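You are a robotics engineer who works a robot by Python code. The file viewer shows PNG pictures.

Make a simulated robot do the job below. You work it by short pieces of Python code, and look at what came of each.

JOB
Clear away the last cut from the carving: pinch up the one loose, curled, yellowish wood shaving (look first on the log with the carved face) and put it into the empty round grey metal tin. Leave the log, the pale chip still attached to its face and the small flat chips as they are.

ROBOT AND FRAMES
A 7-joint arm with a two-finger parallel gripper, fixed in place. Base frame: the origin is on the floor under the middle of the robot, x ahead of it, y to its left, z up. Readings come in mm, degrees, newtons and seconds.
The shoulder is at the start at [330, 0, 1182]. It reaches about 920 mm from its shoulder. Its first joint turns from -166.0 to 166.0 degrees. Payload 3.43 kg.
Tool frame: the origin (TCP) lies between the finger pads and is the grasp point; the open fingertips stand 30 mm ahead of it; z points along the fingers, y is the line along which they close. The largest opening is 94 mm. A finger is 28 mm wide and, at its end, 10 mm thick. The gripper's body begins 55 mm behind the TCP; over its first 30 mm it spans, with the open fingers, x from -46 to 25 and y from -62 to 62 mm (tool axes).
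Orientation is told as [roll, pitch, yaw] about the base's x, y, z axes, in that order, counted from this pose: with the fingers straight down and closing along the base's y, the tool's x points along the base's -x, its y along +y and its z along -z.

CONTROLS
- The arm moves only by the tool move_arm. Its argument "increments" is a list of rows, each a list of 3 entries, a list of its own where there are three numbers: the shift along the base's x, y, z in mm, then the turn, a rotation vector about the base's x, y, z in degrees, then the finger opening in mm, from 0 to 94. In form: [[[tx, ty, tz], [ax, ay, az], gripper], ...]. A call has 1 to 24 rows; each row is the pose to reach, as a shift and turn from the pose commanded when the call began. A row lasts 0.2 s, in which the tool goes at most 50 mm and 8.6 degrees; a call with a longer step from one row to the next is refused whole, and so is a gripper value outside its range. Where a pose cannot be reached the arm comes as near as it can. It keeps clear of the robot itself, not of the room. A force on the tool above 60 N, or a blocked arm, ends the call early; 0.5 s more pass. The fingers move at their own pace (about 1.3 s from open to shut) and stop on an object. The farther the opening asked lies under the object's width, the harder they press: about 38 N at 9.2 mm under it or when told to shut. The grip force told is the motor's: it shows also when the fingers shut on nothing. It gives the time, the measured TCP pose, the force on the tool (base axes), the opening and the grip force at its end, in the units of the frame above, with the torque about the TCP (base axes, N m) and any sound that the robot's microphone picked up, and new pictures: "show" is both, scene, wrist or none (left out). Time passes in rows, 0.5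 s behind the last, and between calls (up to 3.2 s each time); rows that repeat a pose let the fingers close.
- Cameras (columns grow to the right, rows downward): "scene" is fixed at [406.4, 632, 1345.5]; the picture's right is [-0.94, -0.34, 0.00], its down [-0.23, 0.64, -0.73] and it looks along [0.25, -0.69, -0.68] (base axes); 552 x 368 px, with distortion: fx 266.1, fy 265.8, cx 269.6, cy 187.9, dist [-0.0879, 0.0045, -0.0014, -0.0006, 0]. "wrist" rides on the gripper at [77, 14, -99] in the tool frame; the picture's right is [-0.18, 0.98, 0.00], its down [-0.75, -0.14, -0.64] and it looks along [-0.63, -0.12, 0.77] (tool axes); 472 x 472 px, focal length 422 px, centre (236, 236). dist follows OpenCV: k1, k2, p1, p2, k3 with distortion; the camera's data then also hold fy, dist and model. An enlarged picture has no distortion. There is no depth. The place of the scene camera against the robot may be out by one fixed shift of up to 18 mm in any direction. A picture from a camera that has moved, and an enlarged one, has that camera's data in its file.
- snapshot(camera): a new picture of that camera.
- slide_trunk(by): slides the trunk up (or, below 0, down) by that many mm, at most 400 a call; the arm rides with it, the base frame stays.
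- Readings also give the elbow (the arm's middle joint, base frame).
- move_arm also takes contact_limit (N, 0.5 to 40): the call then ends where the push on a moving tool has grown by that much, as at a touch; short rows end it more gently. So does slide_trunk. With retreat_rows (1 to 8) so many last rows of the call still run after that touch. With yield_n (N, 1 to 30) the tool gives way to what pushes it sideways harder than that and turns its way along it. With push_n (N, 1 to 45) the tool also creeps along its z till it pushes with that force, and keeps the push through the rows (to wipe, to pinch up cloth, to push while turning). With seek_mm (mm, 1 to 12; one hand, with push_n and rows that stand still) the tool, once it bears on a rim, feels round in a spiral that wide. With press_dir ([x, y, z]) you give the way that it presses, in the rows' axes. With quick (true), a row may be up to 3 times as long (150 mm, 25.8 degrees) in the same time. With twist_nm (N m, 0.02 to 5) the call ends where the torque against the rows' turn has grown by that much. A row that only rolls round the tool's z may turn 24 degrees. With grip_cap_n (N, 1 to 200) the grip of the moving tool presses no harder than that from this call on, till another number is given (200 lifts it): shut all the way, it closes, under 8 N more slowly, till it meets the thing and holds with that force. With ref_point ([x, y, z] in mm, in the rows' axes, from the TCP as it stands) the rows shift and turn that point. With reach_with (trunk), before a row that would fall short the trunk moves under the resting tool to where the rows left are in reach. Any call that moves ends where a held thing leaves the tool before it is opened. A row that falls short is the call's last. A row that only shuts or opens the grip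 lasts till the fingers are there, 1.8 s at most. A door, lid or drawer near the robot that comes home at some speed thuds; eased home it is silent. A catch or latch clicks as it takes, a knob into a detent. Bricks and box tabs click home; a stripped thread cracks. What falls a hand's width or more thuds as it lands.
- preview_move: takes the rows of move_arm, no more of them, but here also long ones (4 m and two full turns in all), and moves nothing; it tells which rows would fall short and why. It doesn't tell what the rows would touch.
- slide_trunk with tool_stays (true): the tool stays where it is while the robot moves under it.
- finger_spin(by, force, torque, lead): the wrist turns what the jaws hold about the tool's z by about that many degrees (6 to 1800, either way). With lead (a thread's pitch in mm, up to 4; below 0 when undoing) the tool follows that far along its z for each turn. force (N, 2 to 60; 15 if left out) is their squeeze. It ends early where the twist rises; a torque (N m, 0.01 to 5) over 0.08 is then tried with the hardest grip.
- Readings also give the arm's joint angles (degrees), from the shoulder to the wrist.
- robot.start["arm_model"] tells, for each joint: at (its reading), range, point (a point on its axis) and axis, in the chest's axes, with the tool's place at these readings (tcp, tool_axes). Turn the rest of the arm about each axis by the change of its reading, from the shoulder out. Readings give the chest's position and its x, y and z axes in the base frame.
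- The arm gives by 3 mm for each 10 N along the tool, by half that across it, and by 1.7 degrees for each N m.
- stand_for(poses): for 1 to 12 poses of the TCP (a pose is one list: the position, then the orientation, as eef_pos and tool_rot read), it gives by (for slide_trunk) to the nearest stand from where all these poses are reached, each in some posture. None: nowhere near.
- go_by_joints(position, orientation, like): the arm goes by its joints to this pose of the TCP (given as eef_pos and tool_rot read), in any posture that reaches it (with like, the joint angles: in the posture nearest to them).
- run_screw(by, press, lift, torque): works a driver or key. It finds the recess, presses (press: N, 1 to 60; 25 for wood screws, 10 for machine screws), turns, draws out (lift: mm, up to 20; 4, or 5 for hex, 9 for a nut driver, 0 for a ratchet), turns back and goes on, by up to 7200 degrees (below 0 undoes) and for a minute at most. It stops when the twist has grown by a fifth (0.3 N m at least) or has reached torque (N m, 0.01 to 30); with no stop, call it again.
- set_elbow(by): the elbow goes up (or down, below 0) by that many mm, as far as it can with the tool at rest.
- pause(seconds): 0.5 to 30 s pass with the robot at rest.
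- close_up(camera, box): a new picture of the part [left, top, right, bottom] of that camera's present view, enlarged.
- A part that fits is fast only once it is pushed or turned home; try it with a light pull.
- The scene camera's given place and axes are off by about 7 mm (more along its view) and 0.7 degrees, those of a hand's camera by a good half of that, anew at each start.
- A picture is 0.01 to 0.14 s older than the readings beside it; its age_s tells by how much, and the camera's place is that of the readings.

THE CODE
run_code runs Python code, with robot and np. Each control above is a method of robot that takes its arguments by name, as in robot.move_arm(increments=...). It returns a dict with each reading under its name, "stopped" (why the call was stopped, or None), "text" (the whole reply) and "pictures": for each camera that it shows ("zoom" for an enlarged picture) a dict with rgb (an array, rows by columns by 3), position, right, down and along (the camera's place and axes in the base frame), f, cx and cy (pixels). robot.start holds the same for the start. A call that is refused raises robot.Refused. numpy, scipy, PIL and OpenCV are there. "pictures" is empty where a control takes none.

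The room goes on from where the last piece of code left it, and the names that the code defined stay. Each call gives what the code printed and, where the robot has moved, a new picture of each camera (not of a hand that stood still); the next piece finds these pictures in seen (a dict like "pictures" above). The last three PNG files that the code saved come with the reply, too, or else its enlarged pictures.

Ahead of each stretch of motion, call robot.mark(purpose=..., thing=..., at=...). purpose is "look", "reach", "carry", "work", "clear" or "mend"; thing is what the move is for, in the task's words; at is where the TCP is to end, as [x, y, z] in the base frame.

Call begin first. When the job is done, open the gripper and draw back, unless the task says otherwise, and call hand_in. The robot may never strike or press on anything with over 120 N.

Request:
begin()

```text
The code runs in /workdir/runs/start0.
time_s: 0.0
eef_pos: [646.9, 101.0, 1138.7]
tool_rot: [0.0, 0.0, 0.1]
wrist_force: [-0.4, 0.8, -0.8]
moment: [0.05, -0.02, -0.02]
opening: 94.1
finger_force: 0.0
joint angles: [41.3, 98.1, -68.2, 118.6, -71.9, 104.8, -98.9]
elbow: [627.6, -215.0, 1246.6]
trunk travel left (down, up): [-377.0, 233.0]
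chest position: [331.1, 0.3, 1182.6]
chest axes: [[1.0, 0.0004, -0.0002], [-0.0004, 1.0, 0.0], [0.0002, 0.0, 1.0]]
at 0 s; pictures: scene, wrist
```

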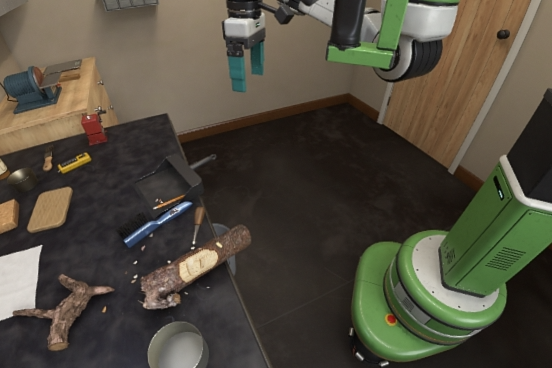

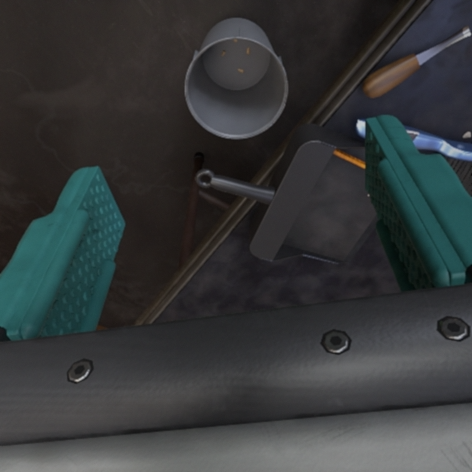

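```python
from PIL import Image
print(robot.start.keys())
for k,v in robot.start['pictures'].items():
    print(k,{a:b for a,b in v.items() if a!='rgb'})
print(robot.start['arm_model'])
r=robot.close_up(camera='scene',box=[130,210,260,320]); z1=r['pictures']['zoom']
print(r['text'])
print({a:b for a,b in z1.items() if a!='rgb'}, z1['rgb'].shape)
r=robot.close_up(camera='scene',box=[0,130,280,368]); z2=r['pictures']['zoom']
r=robot.close_up(camera='scene',box=[170,225,240,290]); z3=r['pictures']['zoom']
```

```text
dict_keys(['stopped', 'text', 'time_s', 'eef_pos', 'tool_rot', 'wrist_force', 'moment', 'opening', 'finger_force', 'joint angles', 'elbow', 'trunk travel left (down, up)', 'chest position', 'chest axes', 'pictures', 'arm_model'])
scene {'position': array([ 406.4,  632. , 1345.5]), 'right': array([-0.9414, -0.3372,  0.    ]), 'down': array([-0.2305,  0.6435, -0.7299]), 'along': array([ 0.2461, -0.6871, -0.6836]), 'f': 266.1, 'cx': 269.6, 'cy': 187.9, 'fy': 265.8, 'dist': array([-0.0879,  0.0045, -0.0014, -0.0006,  0.    ]), 'model': 'radial', 'age_s': 0.021}
wrist {'position': array([ 570.9,  115.9, 1237. ]), 'right': array([1.830e-01, 9.831e-01, 6.000e-04]), 'down': array([ 0.7541, -0.1407,  0.6415]), 'along': array([ 0.6307, -0.1169, -0.7672]), 'f': 421.6, 'cx': 236.0, 'cy': 236.0, 'age_s': 0.023}
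{'at': [41.31, 98.09, -68.16, 118.56, -71.94, 104.81, -98.87], 'range': [[-164.0, 164.0], [-66.0, 124.0], [-147.0, 147.0], [2.0, 147.0], [-164.0, 164.0], [-115.0, 115.0], [-172.0, 172.0]], 'point': [[-0.3, 0.0, 100.3], [-0.2, 0.0, 0.3], [82.5, -72.7, 16.0], [297.2, -215.0, 66.4], [347.5, -122.9, 104.6], [316.8, 100.7, 161.9], [316.8, 100.8, 91.9]], 'axis': [[0.0002, 0.0, -1.0], [-0.6602, -0.7511, -0.0001], [0.7436, -0.6536, 0.1409], [-0.3439, -0.1932, 0.9189], [0.1481, 0.9552, 0.2562], [-0.9882, 0.1533, -0.0002], [0.0003, 0.0005, -1.0]], 'slides': [False, False, False, False, False, False, False], 'tcp': [316.9, 100.8, -43.1], 'tool_axes': [[-1.0, -0.0009, -0.0003], [-0.0009, 1.0, 0.0005], [0.0003, 0.0005, -1.0]]}
3.17 times; it has an f, cx and cy of its own
{'position': array([ 406.4,  632. , 1345.5]), 'right': array([-0.9414, -0.3372,  0.    ]), 'down': array([-0.2305,  0.6435, -0.7299]), 'along': array([ 0.2461, -0.6871, -0.6836]), 'f': 844.4, 'cx': 524.2, 'cy': -70.4, 'age_s': 0.021} (372, 552, 3)
at 0 s; pictures: 002_zoom.png, 003_zoom.png, 004_zoom.png
```

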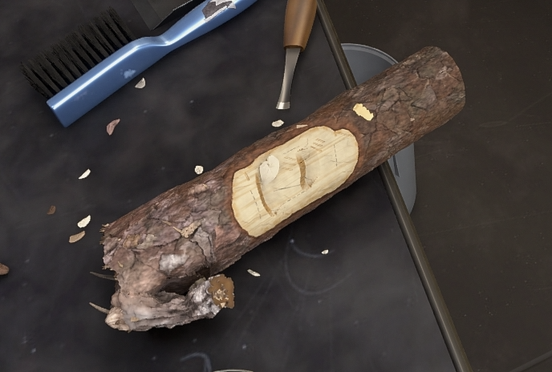

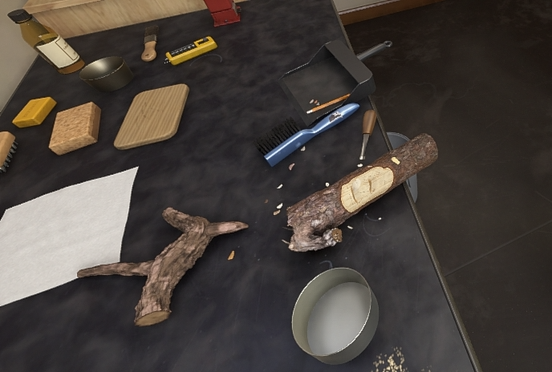

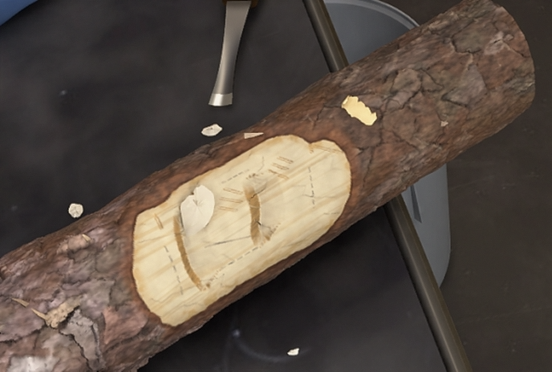

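```python
r=robot.close_up(camera='scene',box=[205,234,233,256]); z4=r['pictures']['zoom'];print(r['text'])
r=robot.close_up(camera='scene',box=[90,295,125,320]); z5=r['pictures']['zoom']
r=robot.close_up(camera='scene',box=[135,305,235,368]); z6=r['pictures']['zoom']
for z in (z4,z5,z6): print({a:b for a,b in z.items() if a in('f','cx','cy')}, z['rgb'].shape)
```

```text
12.58 times; it has an f, cx and cy of its own
{'f': 3348.5, 'cx': 917.8, 'cy': -539.9} (372, 552, 3)
{'f': 3291.7, 'cx': 2402.3, 'cy': -1388.3} (372, 552, 3)
{'f': 1326.6, 'cx': 724.7, 'cy': -597.2} (372, 552, 3)
at 0 s; pictures: 005_zoom.png, 006_zoom.png, 007_zoom.png
```

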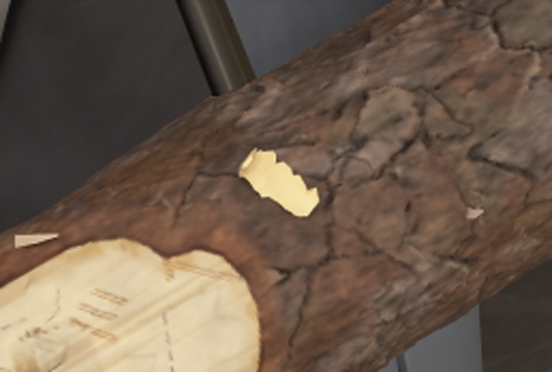

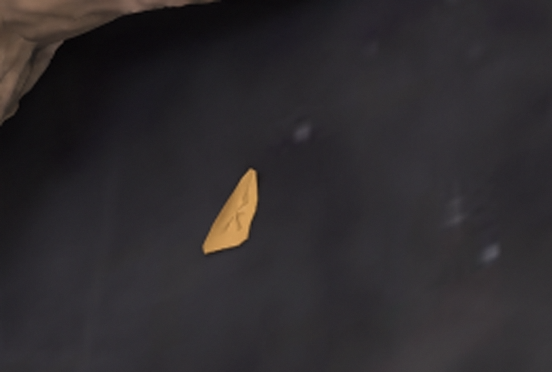

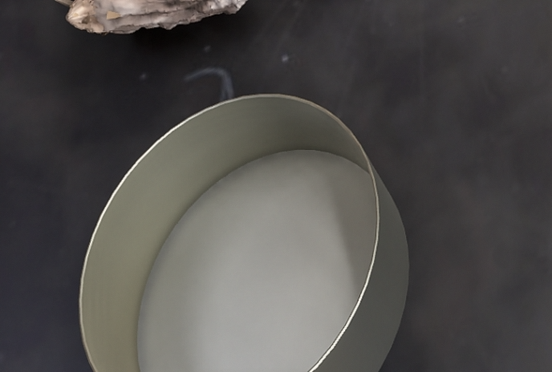

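```python
r=robot.close_up(camera='wrist',box=[322,10,472,170]); w1=r['pictures']['zoom'];print(r['text'])
r=robot.close_up(camera='scene',box=[140,185,230,255]); z7=r['pictures']['zoom']
r=robot.close_up(camera='scene',box=[0,140,80,210]); z8=r['pictures']['zoom']
for z in (w1,z7,z8): print({a:b for a,b in z.items() if a in('f','cx','cy')}, z['rgb'].shape)
```

```text
2.95 times; it has an f, cx and cy of its own
{'f': 1243.7, 'cx': -224.2, 'cy': 666.7} (472, 472, 3)
{'f': 1375.4, 'cx': 722.8, 'cy': 14.7} (372, 552, 3)
{'f': 1264.4, 'cx': 1464.5, 'cy': 252.5} (372, 552, 3)
at 0 s; pictures: 008_zoom.png, 009_zoom.png, 010_zoom.png
```

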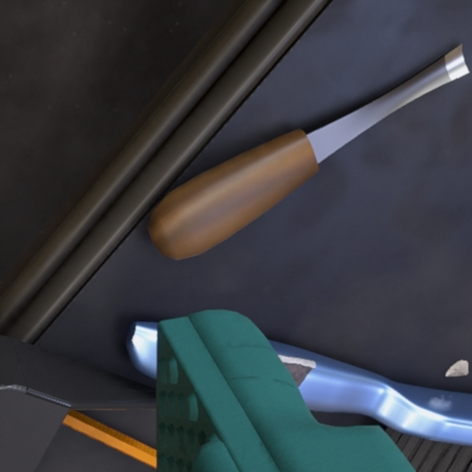

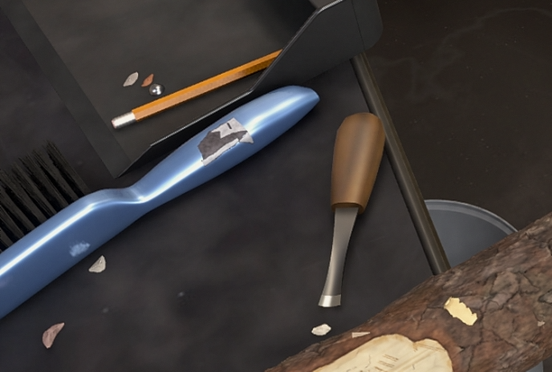

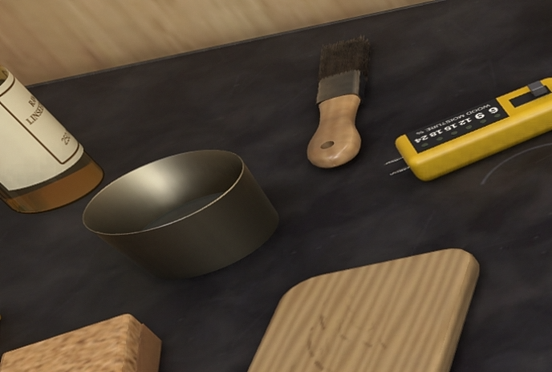

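```python
def ray(p,u,v):
    d=np.array(p['along'])+np.array(p['right'])*(u-p['cx'])/p['f']+np.array(p['down'])*(v-p['cy'])/p['f']
    return np.array(p['position'],float), d/np.linalg.norm(d)
def tri(*rs):
    A=np.zeros((3,3));b=np.zeros(3)
    for o,d in rs:
        M=np.eye(3)-np.outer(d,d);A+=M;b+=M@o
    x=np.linalg.solve(A,b)
    return x.round(1),[round(float(np.linalg.norm(np.cross(x-o,d))),1) for o,d in rs]
def atz(r,z):
    o,d=r; return (o+d*(z-o[2])/d[2]).round(1)
def proj(p,X):
    d=np.array(X,float)-p['position']; z=d@p['along']
    return np.array([p['cx']+p['f']*(d@p['right'])/z, p['cy']+p['f']*(d@p['down'])/z])
print('tip',tri(ray(w1,465,60),ray(z7,329,306)))
print('ferrule',tri(ray(w1,312,147),ray(z7,347,208)))
print('chip',tri(ray(w1,458,369),ray(z7,98,265)))
print('brush tip',tri(ray(w1,133,338),ray(z7,318,96)))
for z in (740,760,780,800,820,840,860):
    print(z,'shaving',atz(ray(z4,280,184),z),'tin',atz(ray(z2,333,311),z),'far',atz(ray(z8,165,192),z))
r=robot.close_up(camera='scene',box=[2,164,42,194]); z9=r['pictures']['zoom']
r=robot.close_up(camera='scene',box=[120,290,260,368]); z10=r['pictures']['zoom']
```

```text
tip (array([723.3, 325.4, 779.9]), [1.7, 1.7])
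ferrule (array([741.2, 274.3, 788.1]), [0.8, 0.8])
chip (array([844.8, 342.8, 779. ]), [0.0, 0.0])
brush tip (array([798.6, 211.7, 790.7]), [2.7, 2.7])
740 shaving [676.7 283.9 740. ] tin [639.8 554.5 740. ] far [1549.6  285.4  740. ]
760 shaving [667.8 295.4 760. ] tin [632.1 557.  760. ] far [1511.8  296.8  760. ]
780 shaving [658.8 306.9 780. ] tin [624.4 559.6 780. ] far [1474.   308.3  780. ]
800 shaving [649.9 318.4 800. ] tin [616.6 562.1 800. ] far [1436.3  319.7  800. ]
820 shaving [641.  329.9 820. ] tin [608.9 564.7 820. ] far [1398.5  331.2  820. ]
840 shaving [632.  341.4 840. ] tin [601.2 567.3 840. ] far [1360.8  342.6  840. ]
860 shaving [623.1 352.9 860. ] tin [593.5 569.8 860. ] far [1323.   354.1  860. ]
at 0 s; pictures: 011_zoom.png, 012_zoom.png
```

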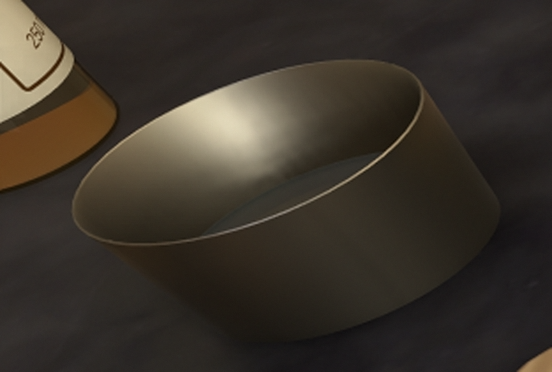

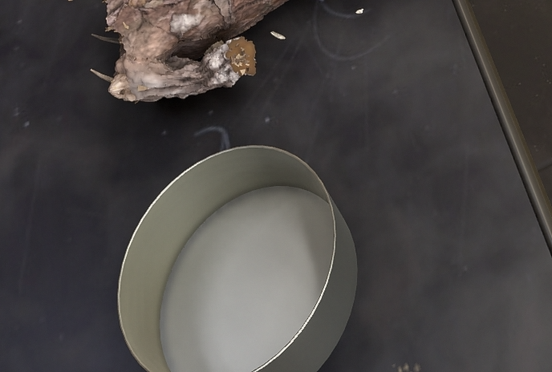

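```python
from scipy.optimize import least_squares
rim=[(265,94),(200,110),(150,150),(110,200),(85,260),(80,305),(88,355),(310,103),(345,126),(370,165),(378,210),(372,260),(350,315),(320,360)]
bot=[(300,150),(260,158),(220,180),(180,222),(150,270),(138,320),(140,360),(340,155),(365,168)]
def fit(pts,z,p):
    P=np.array([atz(ray(p,*q),z)[:2] for q in pts])
    s=least_squares(lambda c:np.linalg.norm(P-c[:2],axis=1)-c[2],[*P.mean(0),50])
    return s.x.round(1),np.abs(s.fun).max().round(1)
print('bottom',fit(bot,780,z6))
for z in (810,820,830,840,850): print(z,fit(rim,z,z6))
print('log sides', [atz(ray(z1,*q),810) for q in [(425,46),(330,102),(230,157),(463,110),(380,165),(270,238)]])
print('shaving ends',atz(ray(z4,248,158),843),atz(ray(z4,310,208),843))
print('face', atz(ray(z3,330,150),838),atz(ray(z3,140,280),838))
print('table edge',atz(ray(z1,322,10),778),atz(ray(z1,450,360),778))
```

```text
bottom (array([604.3, 563.9,  47.6]), np.float64(0.7))
810 (array([615.9, 560.8,  50.3]), np.float64(0.7))
820 (array([612. , 562.2,  49.4]), np.float64(0.7))
830 (array([608.1, 563.5,  48.5]), np.float64(0.7))
840 (array([604.2, 564.8,  47.5]), np.float64(0.7))
850 (array([600.2, 566.2,  46.6]), np.float64(0.7))
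log sides [array([628.3, 250.4, 810. ]), array([673.7, 324.5, 810. ]), array([717.9, 390.9, 810. ]), array([575.5, 297. , 810. ]), array([613.2, 360.3, 810. ]), array([657.4, 434.4, 810. ])]
shaving ends [638.7 340.1 843. ] [623.3 345.8 843. ]
face [635.6 361.  838. ] [675.4 435.6 838. ]
table edge [745.2 221.3 778. ] [520.  454.9 778. ]
at 0 s; pictures: none, as the robot has not moved
```

```python
def rows(d,rot=(0,0,0),g0=94,g1=None,n=10):
    g1=g0 if g1 is None else g1
    out=[]
    for i in range(1,n+1):
        t=i/n; s=t*t*(3-2*t)
        out.append([[float(x*s) for x in d],[float(x*s) for x in rot],float(g0+(g1-g0)*min(1,t*1.3))])
    return out
p0=np.array(robot.start['eef_pos'])
T1=np.array([632,341,965.])
R1=rows(T1-p0,(0,0,-25),94,36,11)
print(robot.preview_move(increments=R1)['text'])
print(robot.preview_move(increments=[R1[-1],[list(np.array([632,341,868.])-p0),[0,0,-25],30],[list(np.array([632,341,920.])-p0),[0,0,-25],30],[list(np.array([604,564,920.])-p0),[0,0,-25],30],[list(np.array([604,564,830.])-p0),[0,0,-25],30]])['text'])
```

```text
every row is in reach
every row is in reach
at 0 s; pictures: scene, wrist
```

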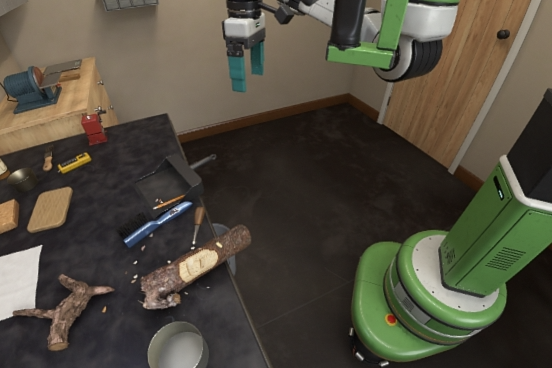

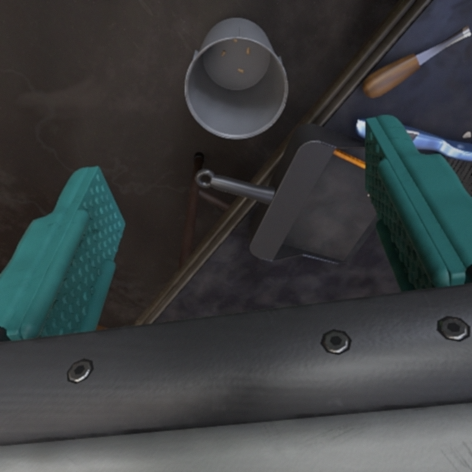

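```python
fL0=robot.close_up(camera='wrist',box=[30,150,150,270])['pictures']['zoom']
fR0=robot.close_up(camera='wrist',box=[330,100,450,220])['pictures']['zoom']
fS0=robot.close_up(camera='scene',box=[205,35,295,97])['pictures']['zoom']
for sx in(-14,14):
    print(sx,proj(fL0,p0+[sx,-47,-30]),proj(fR0,p0+[sx,47,-30]),proj(fS0,p0+[sx,-47,-30]),proj(fS0,p0+[sx,57,-30]))
```

```text
-14 [242.35836742  30.86597981] [161.12325271  38.28384558] [345.23674607 277.14301133] [243.10986487 380.67920517]
14 [356.41451238 279.84404157] [155.32890274 327.38809633] [282.48306794 268.4161568 ] [173.48490269 369.52220153]
at 0 s; pictures: 016_zoom.png, 017_zoom.png, 018_zoom.png
```

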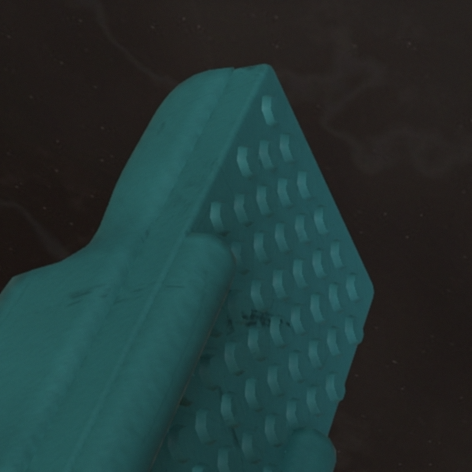

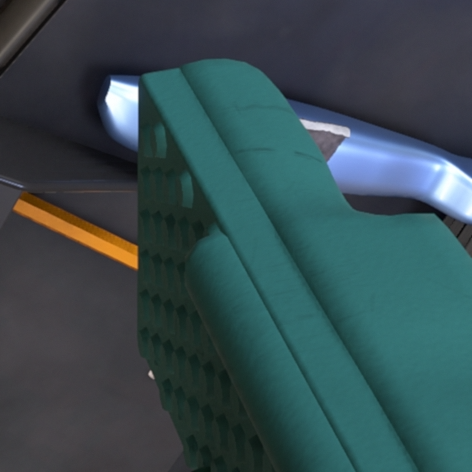

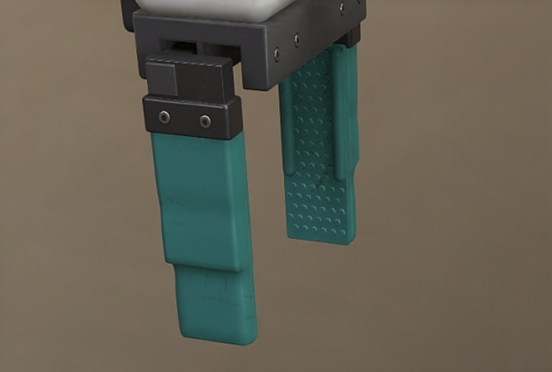

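```python
robot.mark(purpose='reach',thing='curled yellowish wood shaving',at=[632,341,965])
r=robot.move_arm(increments=R1,show='both'); print(r['text'])
A=r; wA=r['pictures']['wrist']; print({a:b for a,b in wA.items() if a!='rgb'})
print(proj(wA,[632,341,843]))
```

```text
time_s: 2.8
eef_pos: [631.9, 340.6, 965.4]
tool_rot: [-0.1, 0.0, -24.7]
wrist_force: [0.5, 0.9, -0.2]
moment: [-0.03, 0.01, 0.01]
opening: 35.6
finger_force: 0.0
joint angles: [2.6, 94.8, -96.4, 100.6, -86.4, 82.8, -57.8]
elbow: [703.9, 23.1, 1208.4]
joints allow a turn about the tool's z of: [230.0, -110.0]
trunk travel left (down, up): [-377.0, 233.0]
chest position: [331.2, 0.3, 1182.2]
chest axes: [[1.0, 0.0, -0.0002], [0.0, 1.0, -0.0001], [0.0002, 0.0001, 1.0]]
{'position': array([ 566.9,  386.1, 1065.2]), 'right': array([ 0.5765,  0.8172, -0.0023]), 'down': array([ 0.6272, -0.4408,  0.6421]), 'along': array([ 0.5237, -0.3716, -0.7666]), 'f': 421.6, 'cx': 236.0, 'cy': 236.0, 'age_s': 0.028}
[238.25960189  79.77295272]
at 3 s; pictures: scene, wrist
```

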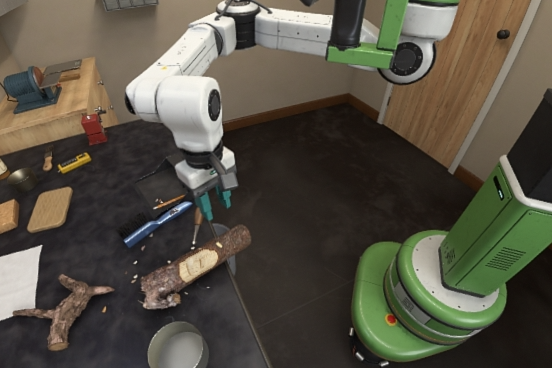

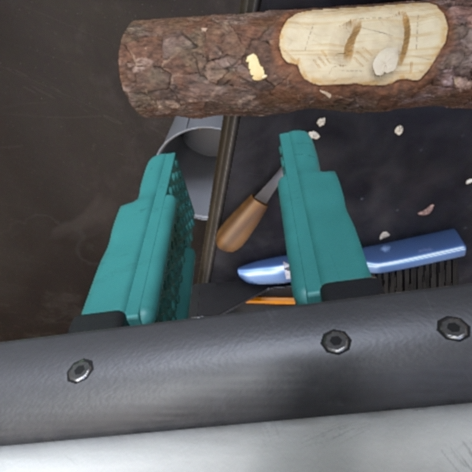

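```python
sA=robot.close_up(camera='wrist',box=[216,28,296,108])['pictures']['zoom']
fA=robot.close_up(camera='wrist',box=[140,100,340,300])['pictures']['zoom']
fSA=robot.close_up(camera='scene',box=[165,180,275,256])['pictures']['zoom']
```

```text
at 3 s; pictures: 021_zoom.png, 022_zoom.png, 023_zoom.png
```

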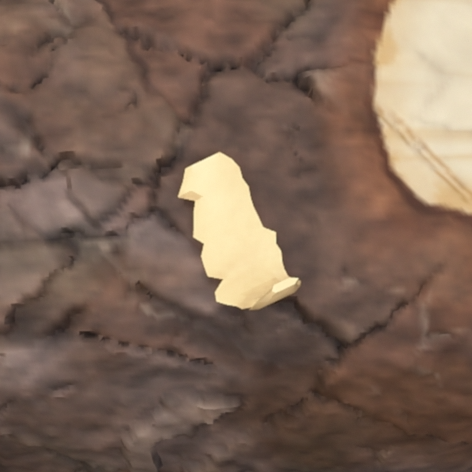

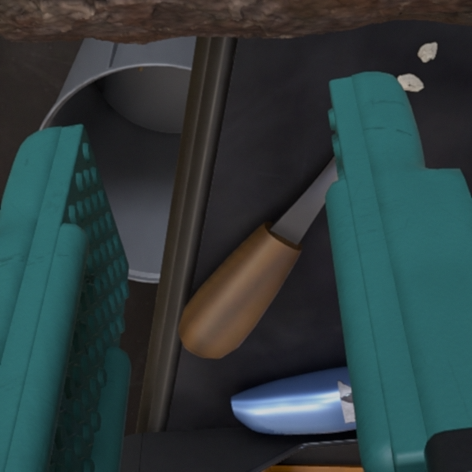

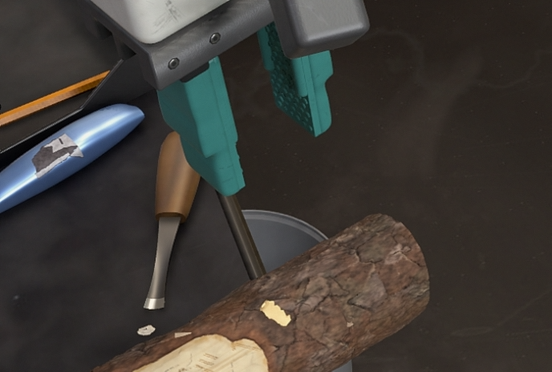

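```python
from scipy.spatial.transform import Rotation as Rot
R0=np.diag([-1.,1,-1])
def toolR(r): return Rot.from_euler('xyz',r['tool_rot'],degrees=True).as_matrix()@R0
S=robot.start
# obs: (picture, state or None for scene, name, u, v)
obs=[(w1,S,'tip',465,60),(w1,S,'fer',312,147),(w1,S,'chip',458,369),(w1,S,'bt',133,338),
(z7,None,'tip',329,306),(z7,None,'fer',347,208),(z7,None,'chip',98,265),(z7,None,'bt',318,96),
(fA,A,'fer',285,238),(fA,A,'bt',232,405),(fA,A,'c2',411,83),(z7,None,'c2',321,329),
(wA,A,'chip',384,235),(wA,A,'pink',426,210),(z7,None,'pink',52,335),
(sA,A,'s1',219,152),(z4,None,'s1',299,217),(sA,A,'s2',287,285),(z4,None,'s2',246,162),
(sA,A,'s3',180,197),(z4,None,'s3',316,189),(sA,A,'s4',216,298),(z4,None,'s4',273,152)]
# finger obs: (picture, cam state, hand state, sx(tool), sy(tool), u, v)
fobs=[(fL0,S,S,1,-1,268,65),(fL0,S,S,-1,-1,373,290),(fR0,S,S,1,1,140,74),(fR0,S,S,-1,1,139,350),
(fA,A,A,1,-1,83,125),(fA,A,A,1,1,330,80),(fA,A,A,-1,-1,128,268),
(fS0,None,S,1,-1,349,245),(fS0,None,S,-1,-1,288,237),(fSA,None,A,1,-1,315,137)]
def cam(p,st,x):
    C=np.array([p['right'],p['down'],p['along']]).T; o=np.array(p['position'],float)
    if st is None: return o+x[6:9], Rot.from_rotvec(np.radians(x[9:12])).as_matrix()@C
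    R=toolR(st); return o+R@x[0:3], Rot.from_rotvec(R@np.radians(x[3:6])).as_matrix()@C
def pj(p,st,x,X):
    o,C=cam(p,st,x); d=C.T@(np.array(X)-o); return np.array([p['cx']+p['f']*d[0]/d[2],p['cy']+p['f']*d[1]/d[2]])
def cray(p,st,x,u,v):
    o,C=cam(p,st,x); d=C@np.array([(u-p['cx'])/p['f'],(v-p['cy'])/p['f'],1]); return o,d/np.linalg.norm(d)
def solve(verbose=True):
    names=sorted({o[2] for o in obs})
    X0=[tri(*[ray(o[0],o[3],o[4]) for o in obs if o[2]==n])[0] for n in names]
    x0=np.r_[np.zeros(12),13,30,0,np.ravel(X0)]
    def res(x):
        e=[x[0:3]/2.5,x[3:6]/.3,x[6:9]/9,x[9:12]/.5,[(x[12]-13)/1,(x[13]-30)/.7,x[14]/.7]]
        for p,st,n,u,v in obs:
            i=15+3*names.index(n); s=(.003 if n in('tip','fer','bt') else .0015)*p['f']
            e.append((pj(p,st,x,x[i:i+3])-[u,v])/s)
        for p,st,h,sx,sy,u,v in fobs:
            X=np.array(h['eef_pos'])+toolR(h)@[sx*x[12],sy*(h['opening']/2+x[14]),x[13]]
            e.append((pj(p,st,x,X)-[u,v])/(.002*p['f']))
        return np.concatenate(e)
    s=least_squares(res,x0); x=s.x
    sd=np.sqrt(np.diag(np.linalg.inv(s.jac.T@s.jac)))
    P={n:x[15+3*i:18+3*i] for i,n in enumerate(names)}
    if verbose:
        print('cal',x[:15].round(2)); print('sd',sd[:15].round(2))
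        for i,n in enumerate(names): print(n,P[n].round(1),sd[15+3*i:18+3*i].round(1))
        print('res',s.fun[15:].round(1))
    return x,P
x,P=solve()
```

```text
cal [ 5.64  2.75 -5.77  0.3   0.05  0.28 -6.58 12.51 -2.41  0.56 -0.27  0.16
 14.08 30.44  1.11]
sd [0.73 0.74 1.1  0.23 0.19 0.16 2.92 2.73 3.31 0.27 0.26 0.23 0.16 0.68
 0.26]
bt [808.3 216.7 768.1] [1.9 1.9 2.8]
c2 [722.3 350.5 763. ] [2.3 1.3 4.5]
chip [854.9 354.  759. ] [1.7 1.4 2.6]
fer [747.  283.  768.4] [1.6 1.6 2.8]
pink [847.3 397.3 760.9] [3.1 1.2 3.9]
s1 [629.3 353.6 816.8] [1.1 0.9 3.7]
s2 [639.6 353.9 830. ] [1.3 0.9 3.6]
s3 [630.  348.2 818.1] [1.2 1.  3.8]
s4 [638.7 346.5 823.4] [1.3 1.  3.8]
tip [727.7 336.2 760.8] [1.8 1.8 3.5]
res [-0.1 -0.2  0.3  0.6  0.4  0.4 -0.5 -1.1 -0.3 -0.1 -0.  -0.2 -0.3  0.3
 -0.8 -0.6 -0.4 -0.5  0.4  0.2 -0.  -0.1 -0.1 -0.1 -0.6 -0.1  0.   0.
  0.1  0.1  0.5  0.3  1.4  0.1 -0.1 -0.  -0.2 -0.  -0.1 -0.  -0.2 -0.
  0.   0.   0.1  0.  -3.1 -2.  -2.1  0.7 -1.2 -1.  -1.1 -2.2  2.7  0.8
  2.   2.4  2.8  1.4  0.5  0.1  0.1  0.1 -0.8 -0.1]
at 3 s; pictures: none, as the robot has not moved
```

```python
cmd=T1.copy(); yaw=-25+0.1
T2=np.array([634,350,900.])
robot.mark(purpose='reach',thing='curled yellowish wood shaving',at=list(T2))
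r=robot.move_arm(increments=rows(T2-cmd,(0,0,12),36,26,5),show='both'); print(r['text']); cmd=T2.copy(); yaw+=12
B=r; wB=r['pictures']['wrist']
c=pj(wB,B,x,[634,350,822]); print(c)
sB=robot.close_up(camera='wrist',box=[int(c[0]-45),int(c[1]-45),int(c[0]+45),int(c[1]+45)])['pictures']['zoom']
fB=robot.close_up(camera='wrist',box=[160,80,320,240])['pictures']['zoom']
fSB=robot.close_up(camera='scene',box=[175,200,260,258])['pictures']['zoom']
```

```text
time_s: 4.3
eef_pos: [635.1, 350.7, 899.3]
tool_rot: [-0.1, -0.1, -12.9]
wrist_force: [0.3, -0.7, 0.8]
moment: [0.02, -0.01, 0.01]
opening: 25.8
finger_force: 0.1
joint angles: [0.4, 89.5, -101.7, 97.3, -92.0, 78.6, -69.9]
elbow: [702.3, 36.7, 1173.1]
joints allow a turn about the tool's z of: [240.0, -100.0]
trunk travel left (down, up): [-377.0, 233.0]
chest position: [331.2, 0.3, 1182.2]
chest axes: [[1.0, 0.0, -0.0002], [0.0, 1.0, -0.0001], [0.0002, 0.0001, 1.0]]
[236.47304833 121.50785982]
at 4 s; pictures: scene, wrist, 025_zoom.png, 026_zoom.png, 027_zoom.png
```

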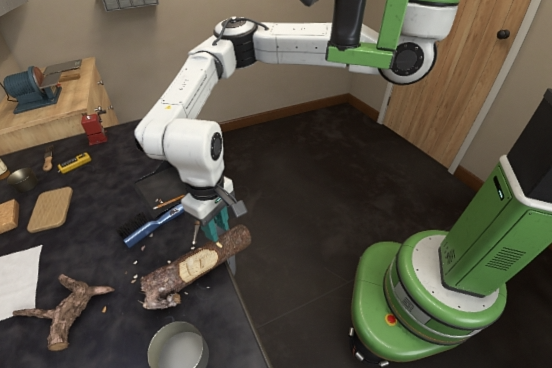

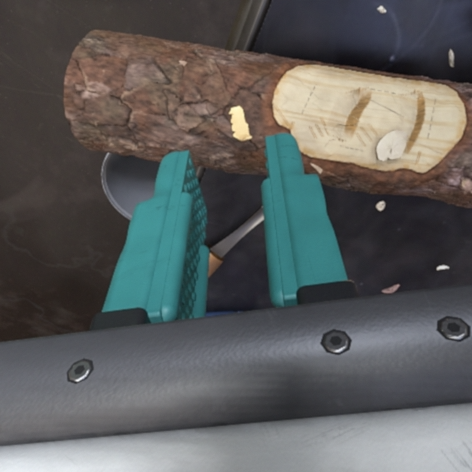

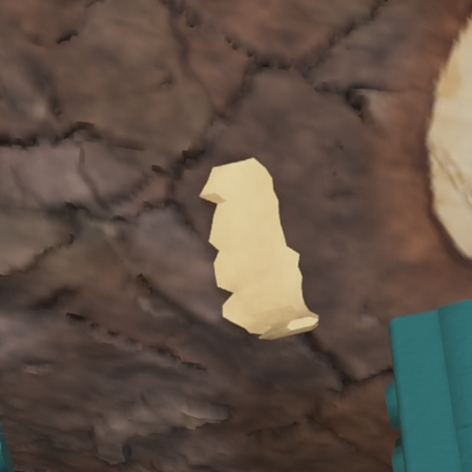

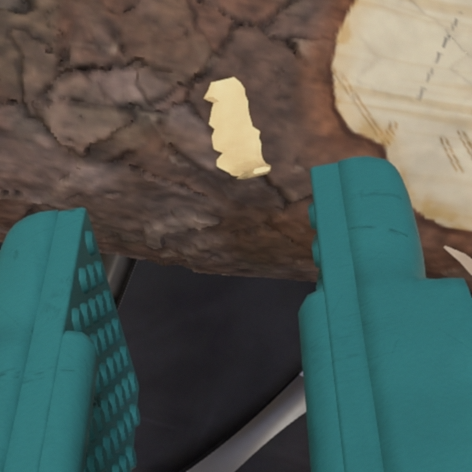

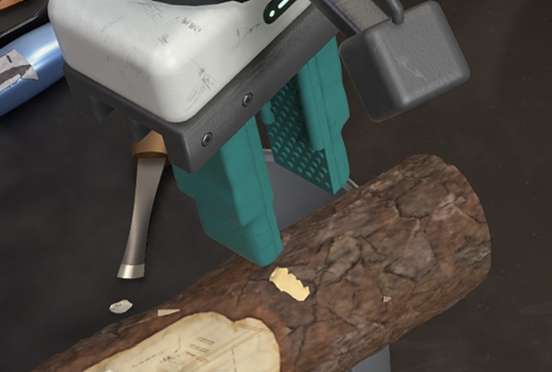

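```python
obs+=[(sB,B,'s1',253,157),(sB,B,'s2',303,323),(sB,B,'s3',199,196),(sB,B,'s4',223,316),(sB,B,'s5',298,254),(sA,A,'s5',275,232),
(sB,B,'s6',209,241),(sA,A,'s6',193,236),(sB,B,'s7',217,286),(sA,A,'s7',208,276),
(sB,B,'b1',346,385),(sA,A,'b1',340,350),(sB,B,'b2',355,100),(sA,A,'b2',305,80),(sB,B,'b3',255,65),(sA,A,'b3',207,68),(sB,B,'b4',72,318),(sA,A,'b4',84,335),
(wB,B,'tiny',182.5,62.5),(wA,A,'tiny',204,29.5),(z4,None,'tiny',475,213),(wB,B,'pink',390,289)]
fobs+=[(fB,B,B,1,-1,85,208),(fB,B,B,1,1,311,167),(fB,B,B,-1,-1,138,385),(fSB,None,B,1,-1,335,194),(fSB,None,B,-1,-1,274,163),(fSB,None,B,1,1,284,252)]
x,P=solve()
for st,p in((S,S['pictures']['wrist']),(A,wA),(A,sA),(B,wB),(B,sB)):
    print((toolR(st).T@(p['position']-st['eef_pos'])).round(1),(toolR(st).T@p['along']).round(4))
print(robot.snapshot(camera='wrist')['text'])
```

```text
cal [ 5.9   3.53 -5.43  0.4  -0.2   0.34 -5.72 13.15 -3.53  0.5  -0.4   0.04
 14.02 30.4   1.1 ]
sd [0.59 0.45 0.91 0.11 0.14 0.14 2.71 2.12 3.04 0.25 0.23 0.2  0.14 0.67
 0.17]
b1 [651.5 353.5 822.2] [1.6 0.6 3.3]
b2 [629.3 363.6 816.5] [1.4 0.5 4. ]
b3 [622.9 356.9 817. ] [1.4 0.7 4.1]
b4 [635.3 333.6 822.6] [1.4 1.  3.6]
bt [809.6 216.2 769. ] [1.8 1.4 2.6]
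c2 [723.5 350.1 763.2] [2.1 0.9 3.7]
chip [856.4 353.4 759.5] [1.2 0.9 1.8]
fer [748.4 282.5 768.7] [1.4 1.1 2.4]
pink [849.  396.4 761. ] [2.3 0.7 2.3]
s1 [630.1 353.6 817.4] [1.  0.5 2.5]
s2 [640.4 353.8 830.2] [1.  0.5 2.3]
s3 [630.8 348.2 819.1] [1.  0.6 2.6]
s4 [639.2 346.8 825.2] [1.1 0.6 2.5]
s5 [638.  354.4 822. ] [1.5 0.6 3.6]
s6 [633.6 347.9 822.5] [1.4 0.7 3.6]
s7 [637.4 347.  823.3] [1.4 0.7 3.5]
tiny [605.  336.5 807.6] [0.8 0.8 3. ]
tip [729.5 335.8 761.1] [1.5 1.4 2.9]
res [-0.1 -0.3  0.1  0.3  0.2 -0.2 -0.6 -1.4 -0.5 -0.2 -0.1 -0.2 -0.5  0.4
 -0.9 -0.7 -0.2 -0.3  0.6  0.3  0.   0.   0.1  0.1 -0.4  0.3 -0.6  0.6
  0.1  0.   0.6  0.5  1.8  0.1 -0.1  0.1  0.2  0.1 -0.   0.3  0.2 -0.3
  0.3  0.4  0.4 -0.5  0.  -0.1  0.2  0.   0.2 -0.3 -0.  -0.4  0.  -0.
 -0.   0.  -0.1  0.   0.2 -0.1 -0.   0.   0.  -0.  -0.1  0.   0.1 -0.1
  0.4 -0.2 -0.5  0.3 -0.1  0.   0.1 -0.1 -0.4  0.   0.5 -0.1 -0.2 -0.2
  0.5  0.2  0.3 -0.2  0.7 -0.5 -4.8 -2.4 -3.5 -0.1 -2.9 -1.4 -2.6 -3.
  1.   0.3  0.3  1.9  1.3  0.6  0.6  0.2  0.2  0.2 -0.   0.1  2.7  0.5
  4.3  1.1  2.9  2.6 -1.   0.7 -0.9 -0.1 -1.4  0.1]
[ 76.   15.  -98.3] [-0.6305 -0.118   0.7672]
[ 78.1  14.  -99.8] [-0.6311 -0.1174  0.7668]
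[ 78.1  14.  -99.8] [-0.6311 -0.1174  0.7668]
[ 77.4  13.  -98.4] [-0.6311 -0.1183  0.7666]
[ 77.4  13.  -98.4] [-0.6311 -0.1183  0.7666]
taken
at 4 s; pictures: none, as the robot has not moved
```

```python
def cam(p,st,x):
    C=np.array([p['right'],p['down'],p['along']]).T; o=np.array(p['position'],float)
    if st is None: return o+x[6:9], Rot.from_rotvec(np.radians(x[9:12])).as_matrix()@C
    R=toolR(st); return np.array(st['eef_pos'])+R@(np.array([77,14,-99.])+x[0:3]), Rot.from_rotvec(R@np.radians(x[3:6])).as_matrix()@C
x,P=solve()
# log cylinder from silhouettes
sil=[(wA,A,170,17),(wA,A,220,14),(wA,A,270,11),(wA,A,170,116),(wA,A,220,115),(wA,A,270,114),
(wB,B,130,34),(wB,B,190,42),(wB,B,260,53),(fB,B,150,262),(fB,B,230,276),(fB,B,300,282),
(z4,None,215,97),(z4,None,100,178),(z4,None,380,8),(z4,None,400,355),(z4,None,540,270)]
def cres(c):
    p=np.array([c[0],350,c[1]]); a=np.array([np.cos(c[2]),np.sin(c[2]),c[3]]); e=[]
    for s in sil:
        o,d=cray(s[0],s[1],x,s[2],s[3]); n=np.cross(a,d); n/=np.linalg.norm(n); e.append(abs((p-o)@n)-c[4])
    return np.r_[e,c[3]/.05]
s=least_squares(cres,[640,792,1,0,32]); print(s.x.round(2),np.degrees(s.x[2]),s.fun.round(1))
zz=robot.close_up(camera='scene',box=[209,236,229,252])['pictures']['zoom']
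```

```text
cal [ 5.000e+00  1.070e+00 -4.930e+00 -4.300e-01  2.000e-02  6.000e-02
 -4.660e+00  1.275e+01 -1.200e-01  8.100e-01 -3.100e-01 -3.000e-02
  1.380e+01  3.039e+01  8.000e-01]
sd [0.59 0.45 0.92 0.12 0.14 0.15 2.76 2.16 3.06 0.25 0.23 0.21 0.14 0.67
 0.17]
b1 [653.  354.7 821. ] [1.6 0.6 3.4]
b2 [631.1 364.7 814.2] [1.5 0.5 4.1]
b3 [624.8 357.8 814.2] [1.4 0.6 4.3]
b4 [637.  334.6 820.7] [1.5 0.9 3.7]
bt [807.6 221.  770.7] [1.8 1.4 2.6]
c2 [723.2 352.8 765.5] [2.  0.9 3.6]
chip [852.4 357.2 764.5] [1.2 0.9 1.8]
fer [746.2 286.7 772.3] [1.3 1.  2.3]
pink [847.9 399.3 763.3] [2.3 0.7 2.3]
s1 [631.4 354.8 816.6] [1.  0.5 2.5]
s2 [641.5 355.  829.7] [1.  0.5 2.3]
s3 [632.  349.4 818.3] [1.  0.5 2.5]
s4 [640.4 348.  824.6] [1.1 0.5 2.4]
s5 [639.7 355.5 820.3] [1.5 0.6 3.7]
s6 [635.3 348.8 820.5] [1.5 0.7 3.7]
s7 [639.  348.  821.6] [1.5 0.7 3.6]
tiny [606.5 337.6 805.9] [0.8 0.7 2.9]
tip [726.5 339.7 765.2] [1.5 1.4 2.9]
res [-0.  -0.   0.5  1.   0.2  0.4 -0.3 -0.9 -0.  -0.  -0.  -0.1  0.3  0.4
 -1.  -0.2 -0.6 -0.7  0.   0.3 -0.1 -0.1 -0.2 -0.1 -0.1  0.  -0.5  0.2
  0.1  0.5  0.6  0.   1.2  0.2  0.  -0.2 -0.2  0.1 -0.1 -0.1 -0.4 -0.1
  0.4  0.1 -0.1 -0.4 -0.2  0.2 -0.1  0.2 -0.  -0.  -0.2 -0.2 -0.2  0.1
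  0.3 -0.1 -0.3  0.1  0.4 -0.1 -0.2  0.   0.2 -0.1 -0.4  0.1  0.4 -0.2
  0.1 -0.  -0.1  0.1 -0.3  0.1  0.4 -0.2 -0.4  0.   0.5 -0.1 -0.3  0.2
  0.1 -0.3 -0.5  0.2  0.4  0.1 -0.3 -0.1 -0.3  1.5  0.1  0.6 -0.3 -2.4
  0.4 -0.6 -0.3  0.6  0.4  0.   0.5 -0.1  0.4  0.   0.4  0.   0.3 -0.6
  0.3  0.   0.1  1.2 -0.5  0.3 -0.1 -0.3 -0.4 -0.7]
[6.4592e+02 7.9058e+02 1.0000e+00 1.0000e-02 3.0140e+01] 57.47703190423029 [-0.2  0.   0.2 -1.1 -0.3  0.4 -0.8  0.1  0.5  0.5  1.   0.4  0.8 -1.7
 -0.2 -0.2  0.3  0.2]
at 4 s; pictures: 030_zoom.png
```

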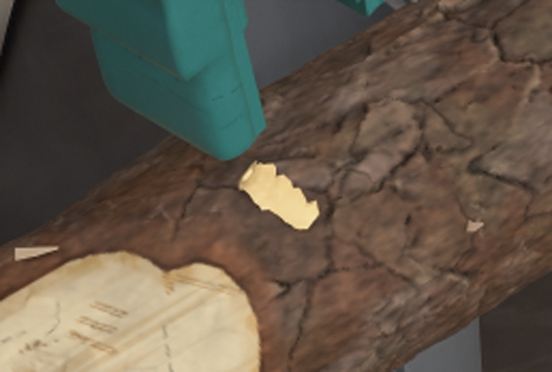

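```python
np.set_printoptions(suppress=True)
T3=np.array([638.5,351.2,864.])
robot.mark(purpose='reach',thing='curled yellowish wood shaving',at=list(T3))
r=robot.move_arm(increments=rows(T3-cmd,(0,0,6),26,22,4),show='both'); print(r['text']); cmd=T3.copy(); yaw+=6
Cc=r; wC=r['pictures']['wrist']
c=pj(wC,Cc,x,[637,351,822]); print(c)
sC=robot.close_up(camera='wrist',box=[int(c[0]-60),int(c[1]-60),int(c[0]+60),int(c[1]+60)])['pictures']['zoom']
fSC=robot.close_up(camera='scene',box=[190,218,245,258])['pictures']['zoom']
for n in P:
    if n[0] in 'sb' and n!='bt': print(n,pj(sC,Cc,x,P[n]).round())
```

```text
time_s: 5.5
eef_pos: [638.4, 351.6, 863.9]
tool_rot: [-0.2, 0.0, -7.3]
wrist_force: [-0.6, -0.1, -0.4]
moment: [-0.02, 0.0, -0.03]
opening: 22.8
finger_force: 0.1
joint angles: [-0.4, 86.8, -104.4, 94.7, -94.5, 76.2, -76.7]
elbow: [702.0, 36.7, 1151.6]
joints allow a turn about the tool's z of: [250.0, -90.0]
trunk travel left (down, up): [-377.0, 233.0]
chest position: [331.1, 0.3, 1182.2]
chest axes: [[1.0, 0.0, -0.0002], [0.0, 1.0, -0.0001], [0.0002, 0.0001, 1.0]]
[233.06199753 158.08988723]
b1 [317. 350.]
b2 [349. 109.]
b3 [264.  72.]
b4 [ 83. 274.]
s1 [255. 151.]
s2 [290. 304.]
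s3 [205. 180.]
s4 [218. 286.]
s5 [287. 238.]
s6 [210. 220.]
s7 [214. 259.]
at 5 s; pictures: scene, wrist, 032_zoom.png, 033_zoom.png
```

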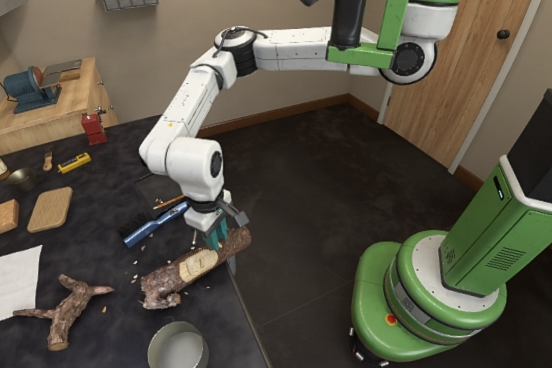

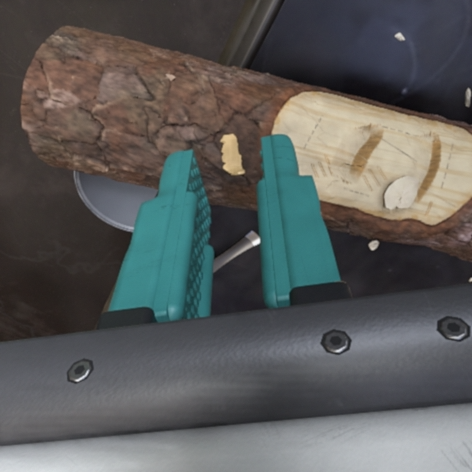

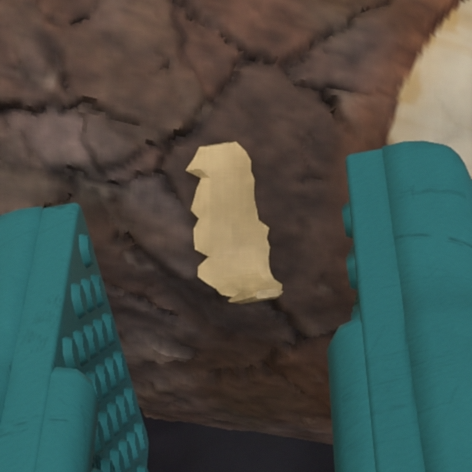

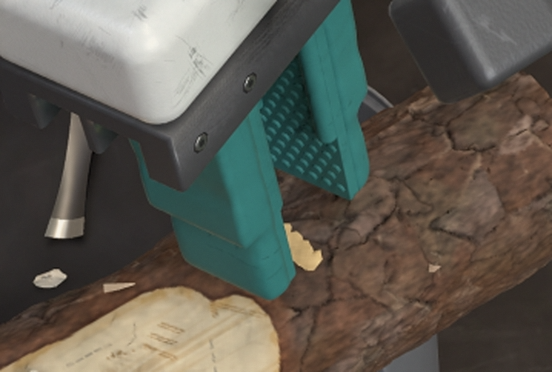

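```python
obs+=[(sC,Cc,'s1',236,141),(sC,Cc,'s2',267,295),(sC,Cc,'s3',186,170),(sC,Cc,'s4',197,276),(sC,Cc,'s5',269,229),(sC,Cc,'s6',191,209),(sC,Cc,'s7',195,249),
(sC,Cc,'b1',302,340),(sC,Cc,'b2',329,99),(sC,Cc,'b3',243,60),(fSC,None,'s1',311,271),(fSC,None,'s3',320,250),(fSC,None,'tiny',434,268),(wC,Cc,'tiny',170.5,77)]
fobs+=[(sC,Cc,Cc,1,-1,78,204),(sC,Cc,Cc,1,1,346,155),(sC,Cc,Cc,-1,-1,148,436),(fSC,None,Cc,1,-1,351,200),(fSC,None,Cc,1,1,295,275)]
x,P=solve()
for n in P:
    if n[0] in 'sb' and n!='bt': print(n,(toolR(Cc).T@(P[n]-Cc['eef_pos'])).round(1))
s=least_squares(cres,[640,792,1,0,32]); print(s.x.round(2))
for a,b in (((236,141),(311,271)),((186,170),(320,250)),((78,204),(351,200)),((346,155),(295,275))):
    X,e=tri(cray(sC,Cc,x,*a),cray(fSC,None,x,*b)); print(X,e,(toolR(Cc).T@(X-Cc['eef_pos'])).round(1))
print('edge',atz(cray(z1,None,x,322,10),762),atz(cray(z1,None,x,450,360),762))
```

```text
cal [ 4.49  3.58 -4.56  0.36  0.05  0.44 -1.8  15.07 -0.35  0.64 -0.08 -0.28
 13.65 30.23  0.78]
sd [0.53 0.38 0.87 0.09 0.13 0.14 2.66 2.09 2.94 0.25 0.22 0.2  0.12 0.67
 0.14]
b1 [654.5 352.8 816.7] [1.1 0.4 2.1]
b2 [632.9 362.7 808. ] [1.1 0.3 2.6]
b3 [626.6 355.5 806.9] [1.1 0.5 2.8]
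b4 [636.4 334.  821.9] [1.4 0.9 3.5]
bt [809.5 215.7 766.5] [1.7 1.3 2.5]
c2 [725.2 349.4 759.5] [2.  0.9 3.7]
chip [856.4 352.9 757.5] [1.2 0.8 1.7]
fer [748.3 282.3 766.9] [1.3 1.  2.3]
pink [849.1 396.3 760.1] [2.3 0.6 2.3]
s1 [632.3 352.9 812.5] [0.8 0.4 1.9]
s2 [642.8 353.  825.6] [0.9 0.4 1.8]
s3 [633.  347.4 814.2] [0.8 0.4 1.9]
s4 [641.7 345.7 820.1] [0.9 0.4 1.9]
s5 [641.  353.6 815.8] [1.1 0.4 2.3]
s6 [637.  346.5 814.8] [1.1 0.5 2.4]
s7 [640.5 345.8 816.6] [1.1 0.5 2.3]
tiny [606.8 335.5 802.1] [0.7 0.6 2.3]
tip [729.2 335.8 758.7] [1.5 1.4 2.9]
res [-0.  -0.1  0.4  0.9  0.4  0.6 -0.4 -1.  -0.1 -0.1  0.  -0.3  0.1  0.2
 -1.  -0.7 -0.5 -0.7  0.3  0.1 -0.  -0.1 -0.1 -0.1 -0.4 -0.2  0.9  0.6
  0.4 -0.4  1.4  0.5  1.1  0.6  0.5  0.7 -0.4  0.4  0.5  0.4 -0.4  0.2
  0.9  0.9 -0.3 -0.  -3.1 -1.2 -3.5 -1.  -3.  -1.4 -3.4 -1.7 -2.9 -1.2
  1.2  0.6 -3.1 -1.5  1.2  0.8 -3.  -1.4  1.   0.8 -2.6 -1.3  1.6  0.4
 -2.8 -1.5  0.9  1.  -3.3 -1.6  1.4  0.9 -1.7  0.1  2.1 -0.5 -2.8 -1.2
  0.9 -0.  -0.1  0.4 -0.5 -0.8  1.8  1.1  2.5  0.6  1.9  1.1  2.3  0.8
  1.7  0.6  1.9  0.8  1.9  0.7  1.1  0.7  1.9  0.6  1.9  0.8  0.4  0.6
 -0.3  0.5  0.1  0.5  1.6  1.2 -0.4 -0.1 -0.3  0.6  0.1  0.7  0.3 -2.7
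 -0.2 -0.5 -1.   0.8  0.1 -0.6  0.  -0.   0.2  0.1  0.2 -0.4 -0.4 -0.5
 -0.4  0.2 -0.2  0.6 -0.9 -0.  -0.4 -0.5 -0.8 -1.   0.9 -0.8  1.  -0.1
  0.9  1.7  0.7 -0.2  1.  -0.6]
b1 [-15.8   3.4  47.2]
b2 [ 6.9 10.5 55.9]
b3 [12.2  2.6 57. ]
b4 [ -0.3 -17.6  42.1]
s1 [ 6.2  0.7 51.4]
s2 [-4.2  2.1 38.3]
s3 [ 4.8 -4.7 49.7]
s4 [-4.1 -5.2 43.9]
s5 [-2.3  2.5 48.1]
s6 [ 0.8 -5.1 49.2]
s7 [-2.8 -5.4 47.3]
[647.87 787.45   1.     0.01  30.43]
[632.5 352.4 812.2] [0.5, 0.5] [ 6.   0.2 51.7]
[632.7 347.  814.3] [0.2, 0.2] [ 5.1 -5.1 49.6]
[625.2 339.8 830.3] [0.1, 0.1] [ 11.6 -13.3  33.6]
[628.4 364.6 830. ] [0.2, 0.2] [11.6 11.7 33.9]
edge [749.  232.8 762. ] [520.9 471.6 762. ]
at 5 s; pictures: none, as the robot has not moved
```

```python
states=[S,A,B,Cc]
Cn=np.mean([toolR(st).T@np.array([p['right'],p['down'],p['along']]).T for st,p in((S,w1),(A,wA),(B,wB),(Cc,wC))],0)
def hand(st,x):
    i=[k for k,s_ in enumerate(states) if s_ is st][0]; d=x[15+6*i:21+6*i]
    return np.array(st['eef_pos'])+d[:3], Rot.from_rotvec(np.radians(d[3:])).as_matrix()@toolR(st)
def cam(p,st,x):
    if st is None:
        C=np.array([p['right'],p['down'],p['along']]).T
        return np.array(p['position'],float)+x[6:9], Rot.from_rotvec(np.radians(x[9:12])).as_matrix()@C
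    t,R=hand(st,x); return t+R@(np.array([77,14,-99.])+x[0:3]), R@Rot.from_rotvec(np.radians(x[3:6])).as_matrix()@Cn
def solve():
    names=sorted({o[2] for o in obs}); k=15+6*len(states)
    X0=[tri(*[ray(o[0],o[3],o[4]) for o in obs if o[2]==n])[0] for n in names]
    x0=np.r_[np.zeros(12),13,30,0,np.zeros(k-15),np.ravel(X0)]
    def res(x):
        e=[x[0:3]/3,x[3:6]/.3,x[6:9]/9,x[9:12]/.5,[(x[12]-13.5)/1,(x[13]-30)/.4,x[14]/.7],x[15:k]/np.tile([.6]*3+[.12]*3,len(states))]
        for p,st,n,u,v in obs:
            i=k+3*names.index(n); s=(.003 if n in('tip','fer','bt') else .001)*p['f']
            e.append((pj(p,st,x,x[i:i+3])-[u,v])/s)
        for p,st,h,sx,sy,u,v in fobs:
            t,R=hand(h,x)
            X=t+R@[sx*x[12],sy*(h['opening']/2+x[14]),x[13]]
            e.append((pj(p,st,x,X)-[u,v])/((.002 if st is not None else .001)*p['f']))
        return np.concatenate(e)
    s=least_squares(res,x0); x=s.x
    sd=np.sqrt(np.diag(np.linalg.inv(s.jac.T@s.jac)))
    P={n:x[k+3*i:k+3+3*i] for i,n in enumerate(names)}
    print('cal',x[:15].round(2)); print(x[15:k].reshape(-1,6).round(2))
    t,R=hand(states[-1],x)
    for i,n in enumerate(names): print(n,P[n].round(1),sd[k+3*i:k+3+3*i].round(1),(R.T@(P[n]-t)).round(1))
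    print('rms',np.sqrt(np.mean(s.fun**2)).round(2),np.abs(s.fun).max().round(1))
    return x,P
x,P=solve()
s=least_squares(cres,[640,792,1,0,32]); print(s.x.round(2), hand(Cc,x)[0])
```

```text
cal [ 4.87  2.54 -5.1   0.05  0.02  0.21 -3.5  13.08 -0.62  0.69 -0.18 -0.09
 13.72 30.09  0.83]
[[ 0.2   0.15  0.02  0.04 -0.01 -0.  ]
 [-0.16  0.09 -0.07  0.01  0.02 -0.05]
 [-0.57 -0.61 -0.3  -0.02  0.    0.03]
 [ 0.55  0.31  0.35 -0.02 -0.    0.  ]]
b1 [652.7 353.8 820.3] [0.9 0.5 1.7] [-13.4   3.8  43.9]
b2 [631.1 363.6 812.6] [0.9 0.5 2. ] [ 9.3 10.8 51.6]
b3 [624.9 356.5 811.9] [0.9 0.5 2.1] [14.5  3.  52.4]
b4 [636.6 333.5 820.2] [1.1 0.8 2.6] [ -0.  -18.4  44.1]
bt [808.5 217.9 768.8] [2.1 1.7 2.8] [-185.2 -111.1   95.9]
c2 [723.6 350.8 763.3] [1.6 0.9 2.7] [-84.1  10.1 100.9]
chip [854.2 354.6 761.1] [1.9 1.1 2.3] [-213.2   30.4  103. ]
fer [747.3 284.  769.5] [1.7 1.3 2.8] [-116.1  -53.3   94.9]
pink [848.5 397.2 761.1] [2.1 0.9 2.3] [-202.1   72.   102.9]
s1 [631.1 353.8 815.9] [0.7 0.5 1.4] [ 8.1  1.  48.3]
s2 [641.3 353.9 828.9] [0.7 0.5 1.4] [-2.1  2.4 35.3]
s3 [631.7 348.3 817.7] [0.7 0.5 1.5] [ 6.8 -4.3 46.6]
s4 [640.2 346.8 823.6] [0.8 0.5 1.5] [-1.9 -4.8 40.7]
s5 [639.3 354.5 819.9] [0.9 0.5 1.8] [-0.   2.8 44.4]
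s6 [635.3 347.6 818.9] [0.9 0.6 1.8] [ 3.1 -4.5 45.3]
s7 [638.8 346.9 820.6] [0.9 0.6 1.8] [-0.5 -4.8 43.7]
tiny [605.9 336.7 806. ] [0.7 0.6 1.8] [ 30.9 -19.   58.3]
tip [727.9 337.1 762.1] [1.9 1.6 3.2] [-90.1  -3.  102.2]
rms 0.54 2.6
[646.21 790.16   1.     0.01  30.18] [638.94641728 351.9115827  864.25293847]
at 5 s; pictures: none, as the robot has not moved
```

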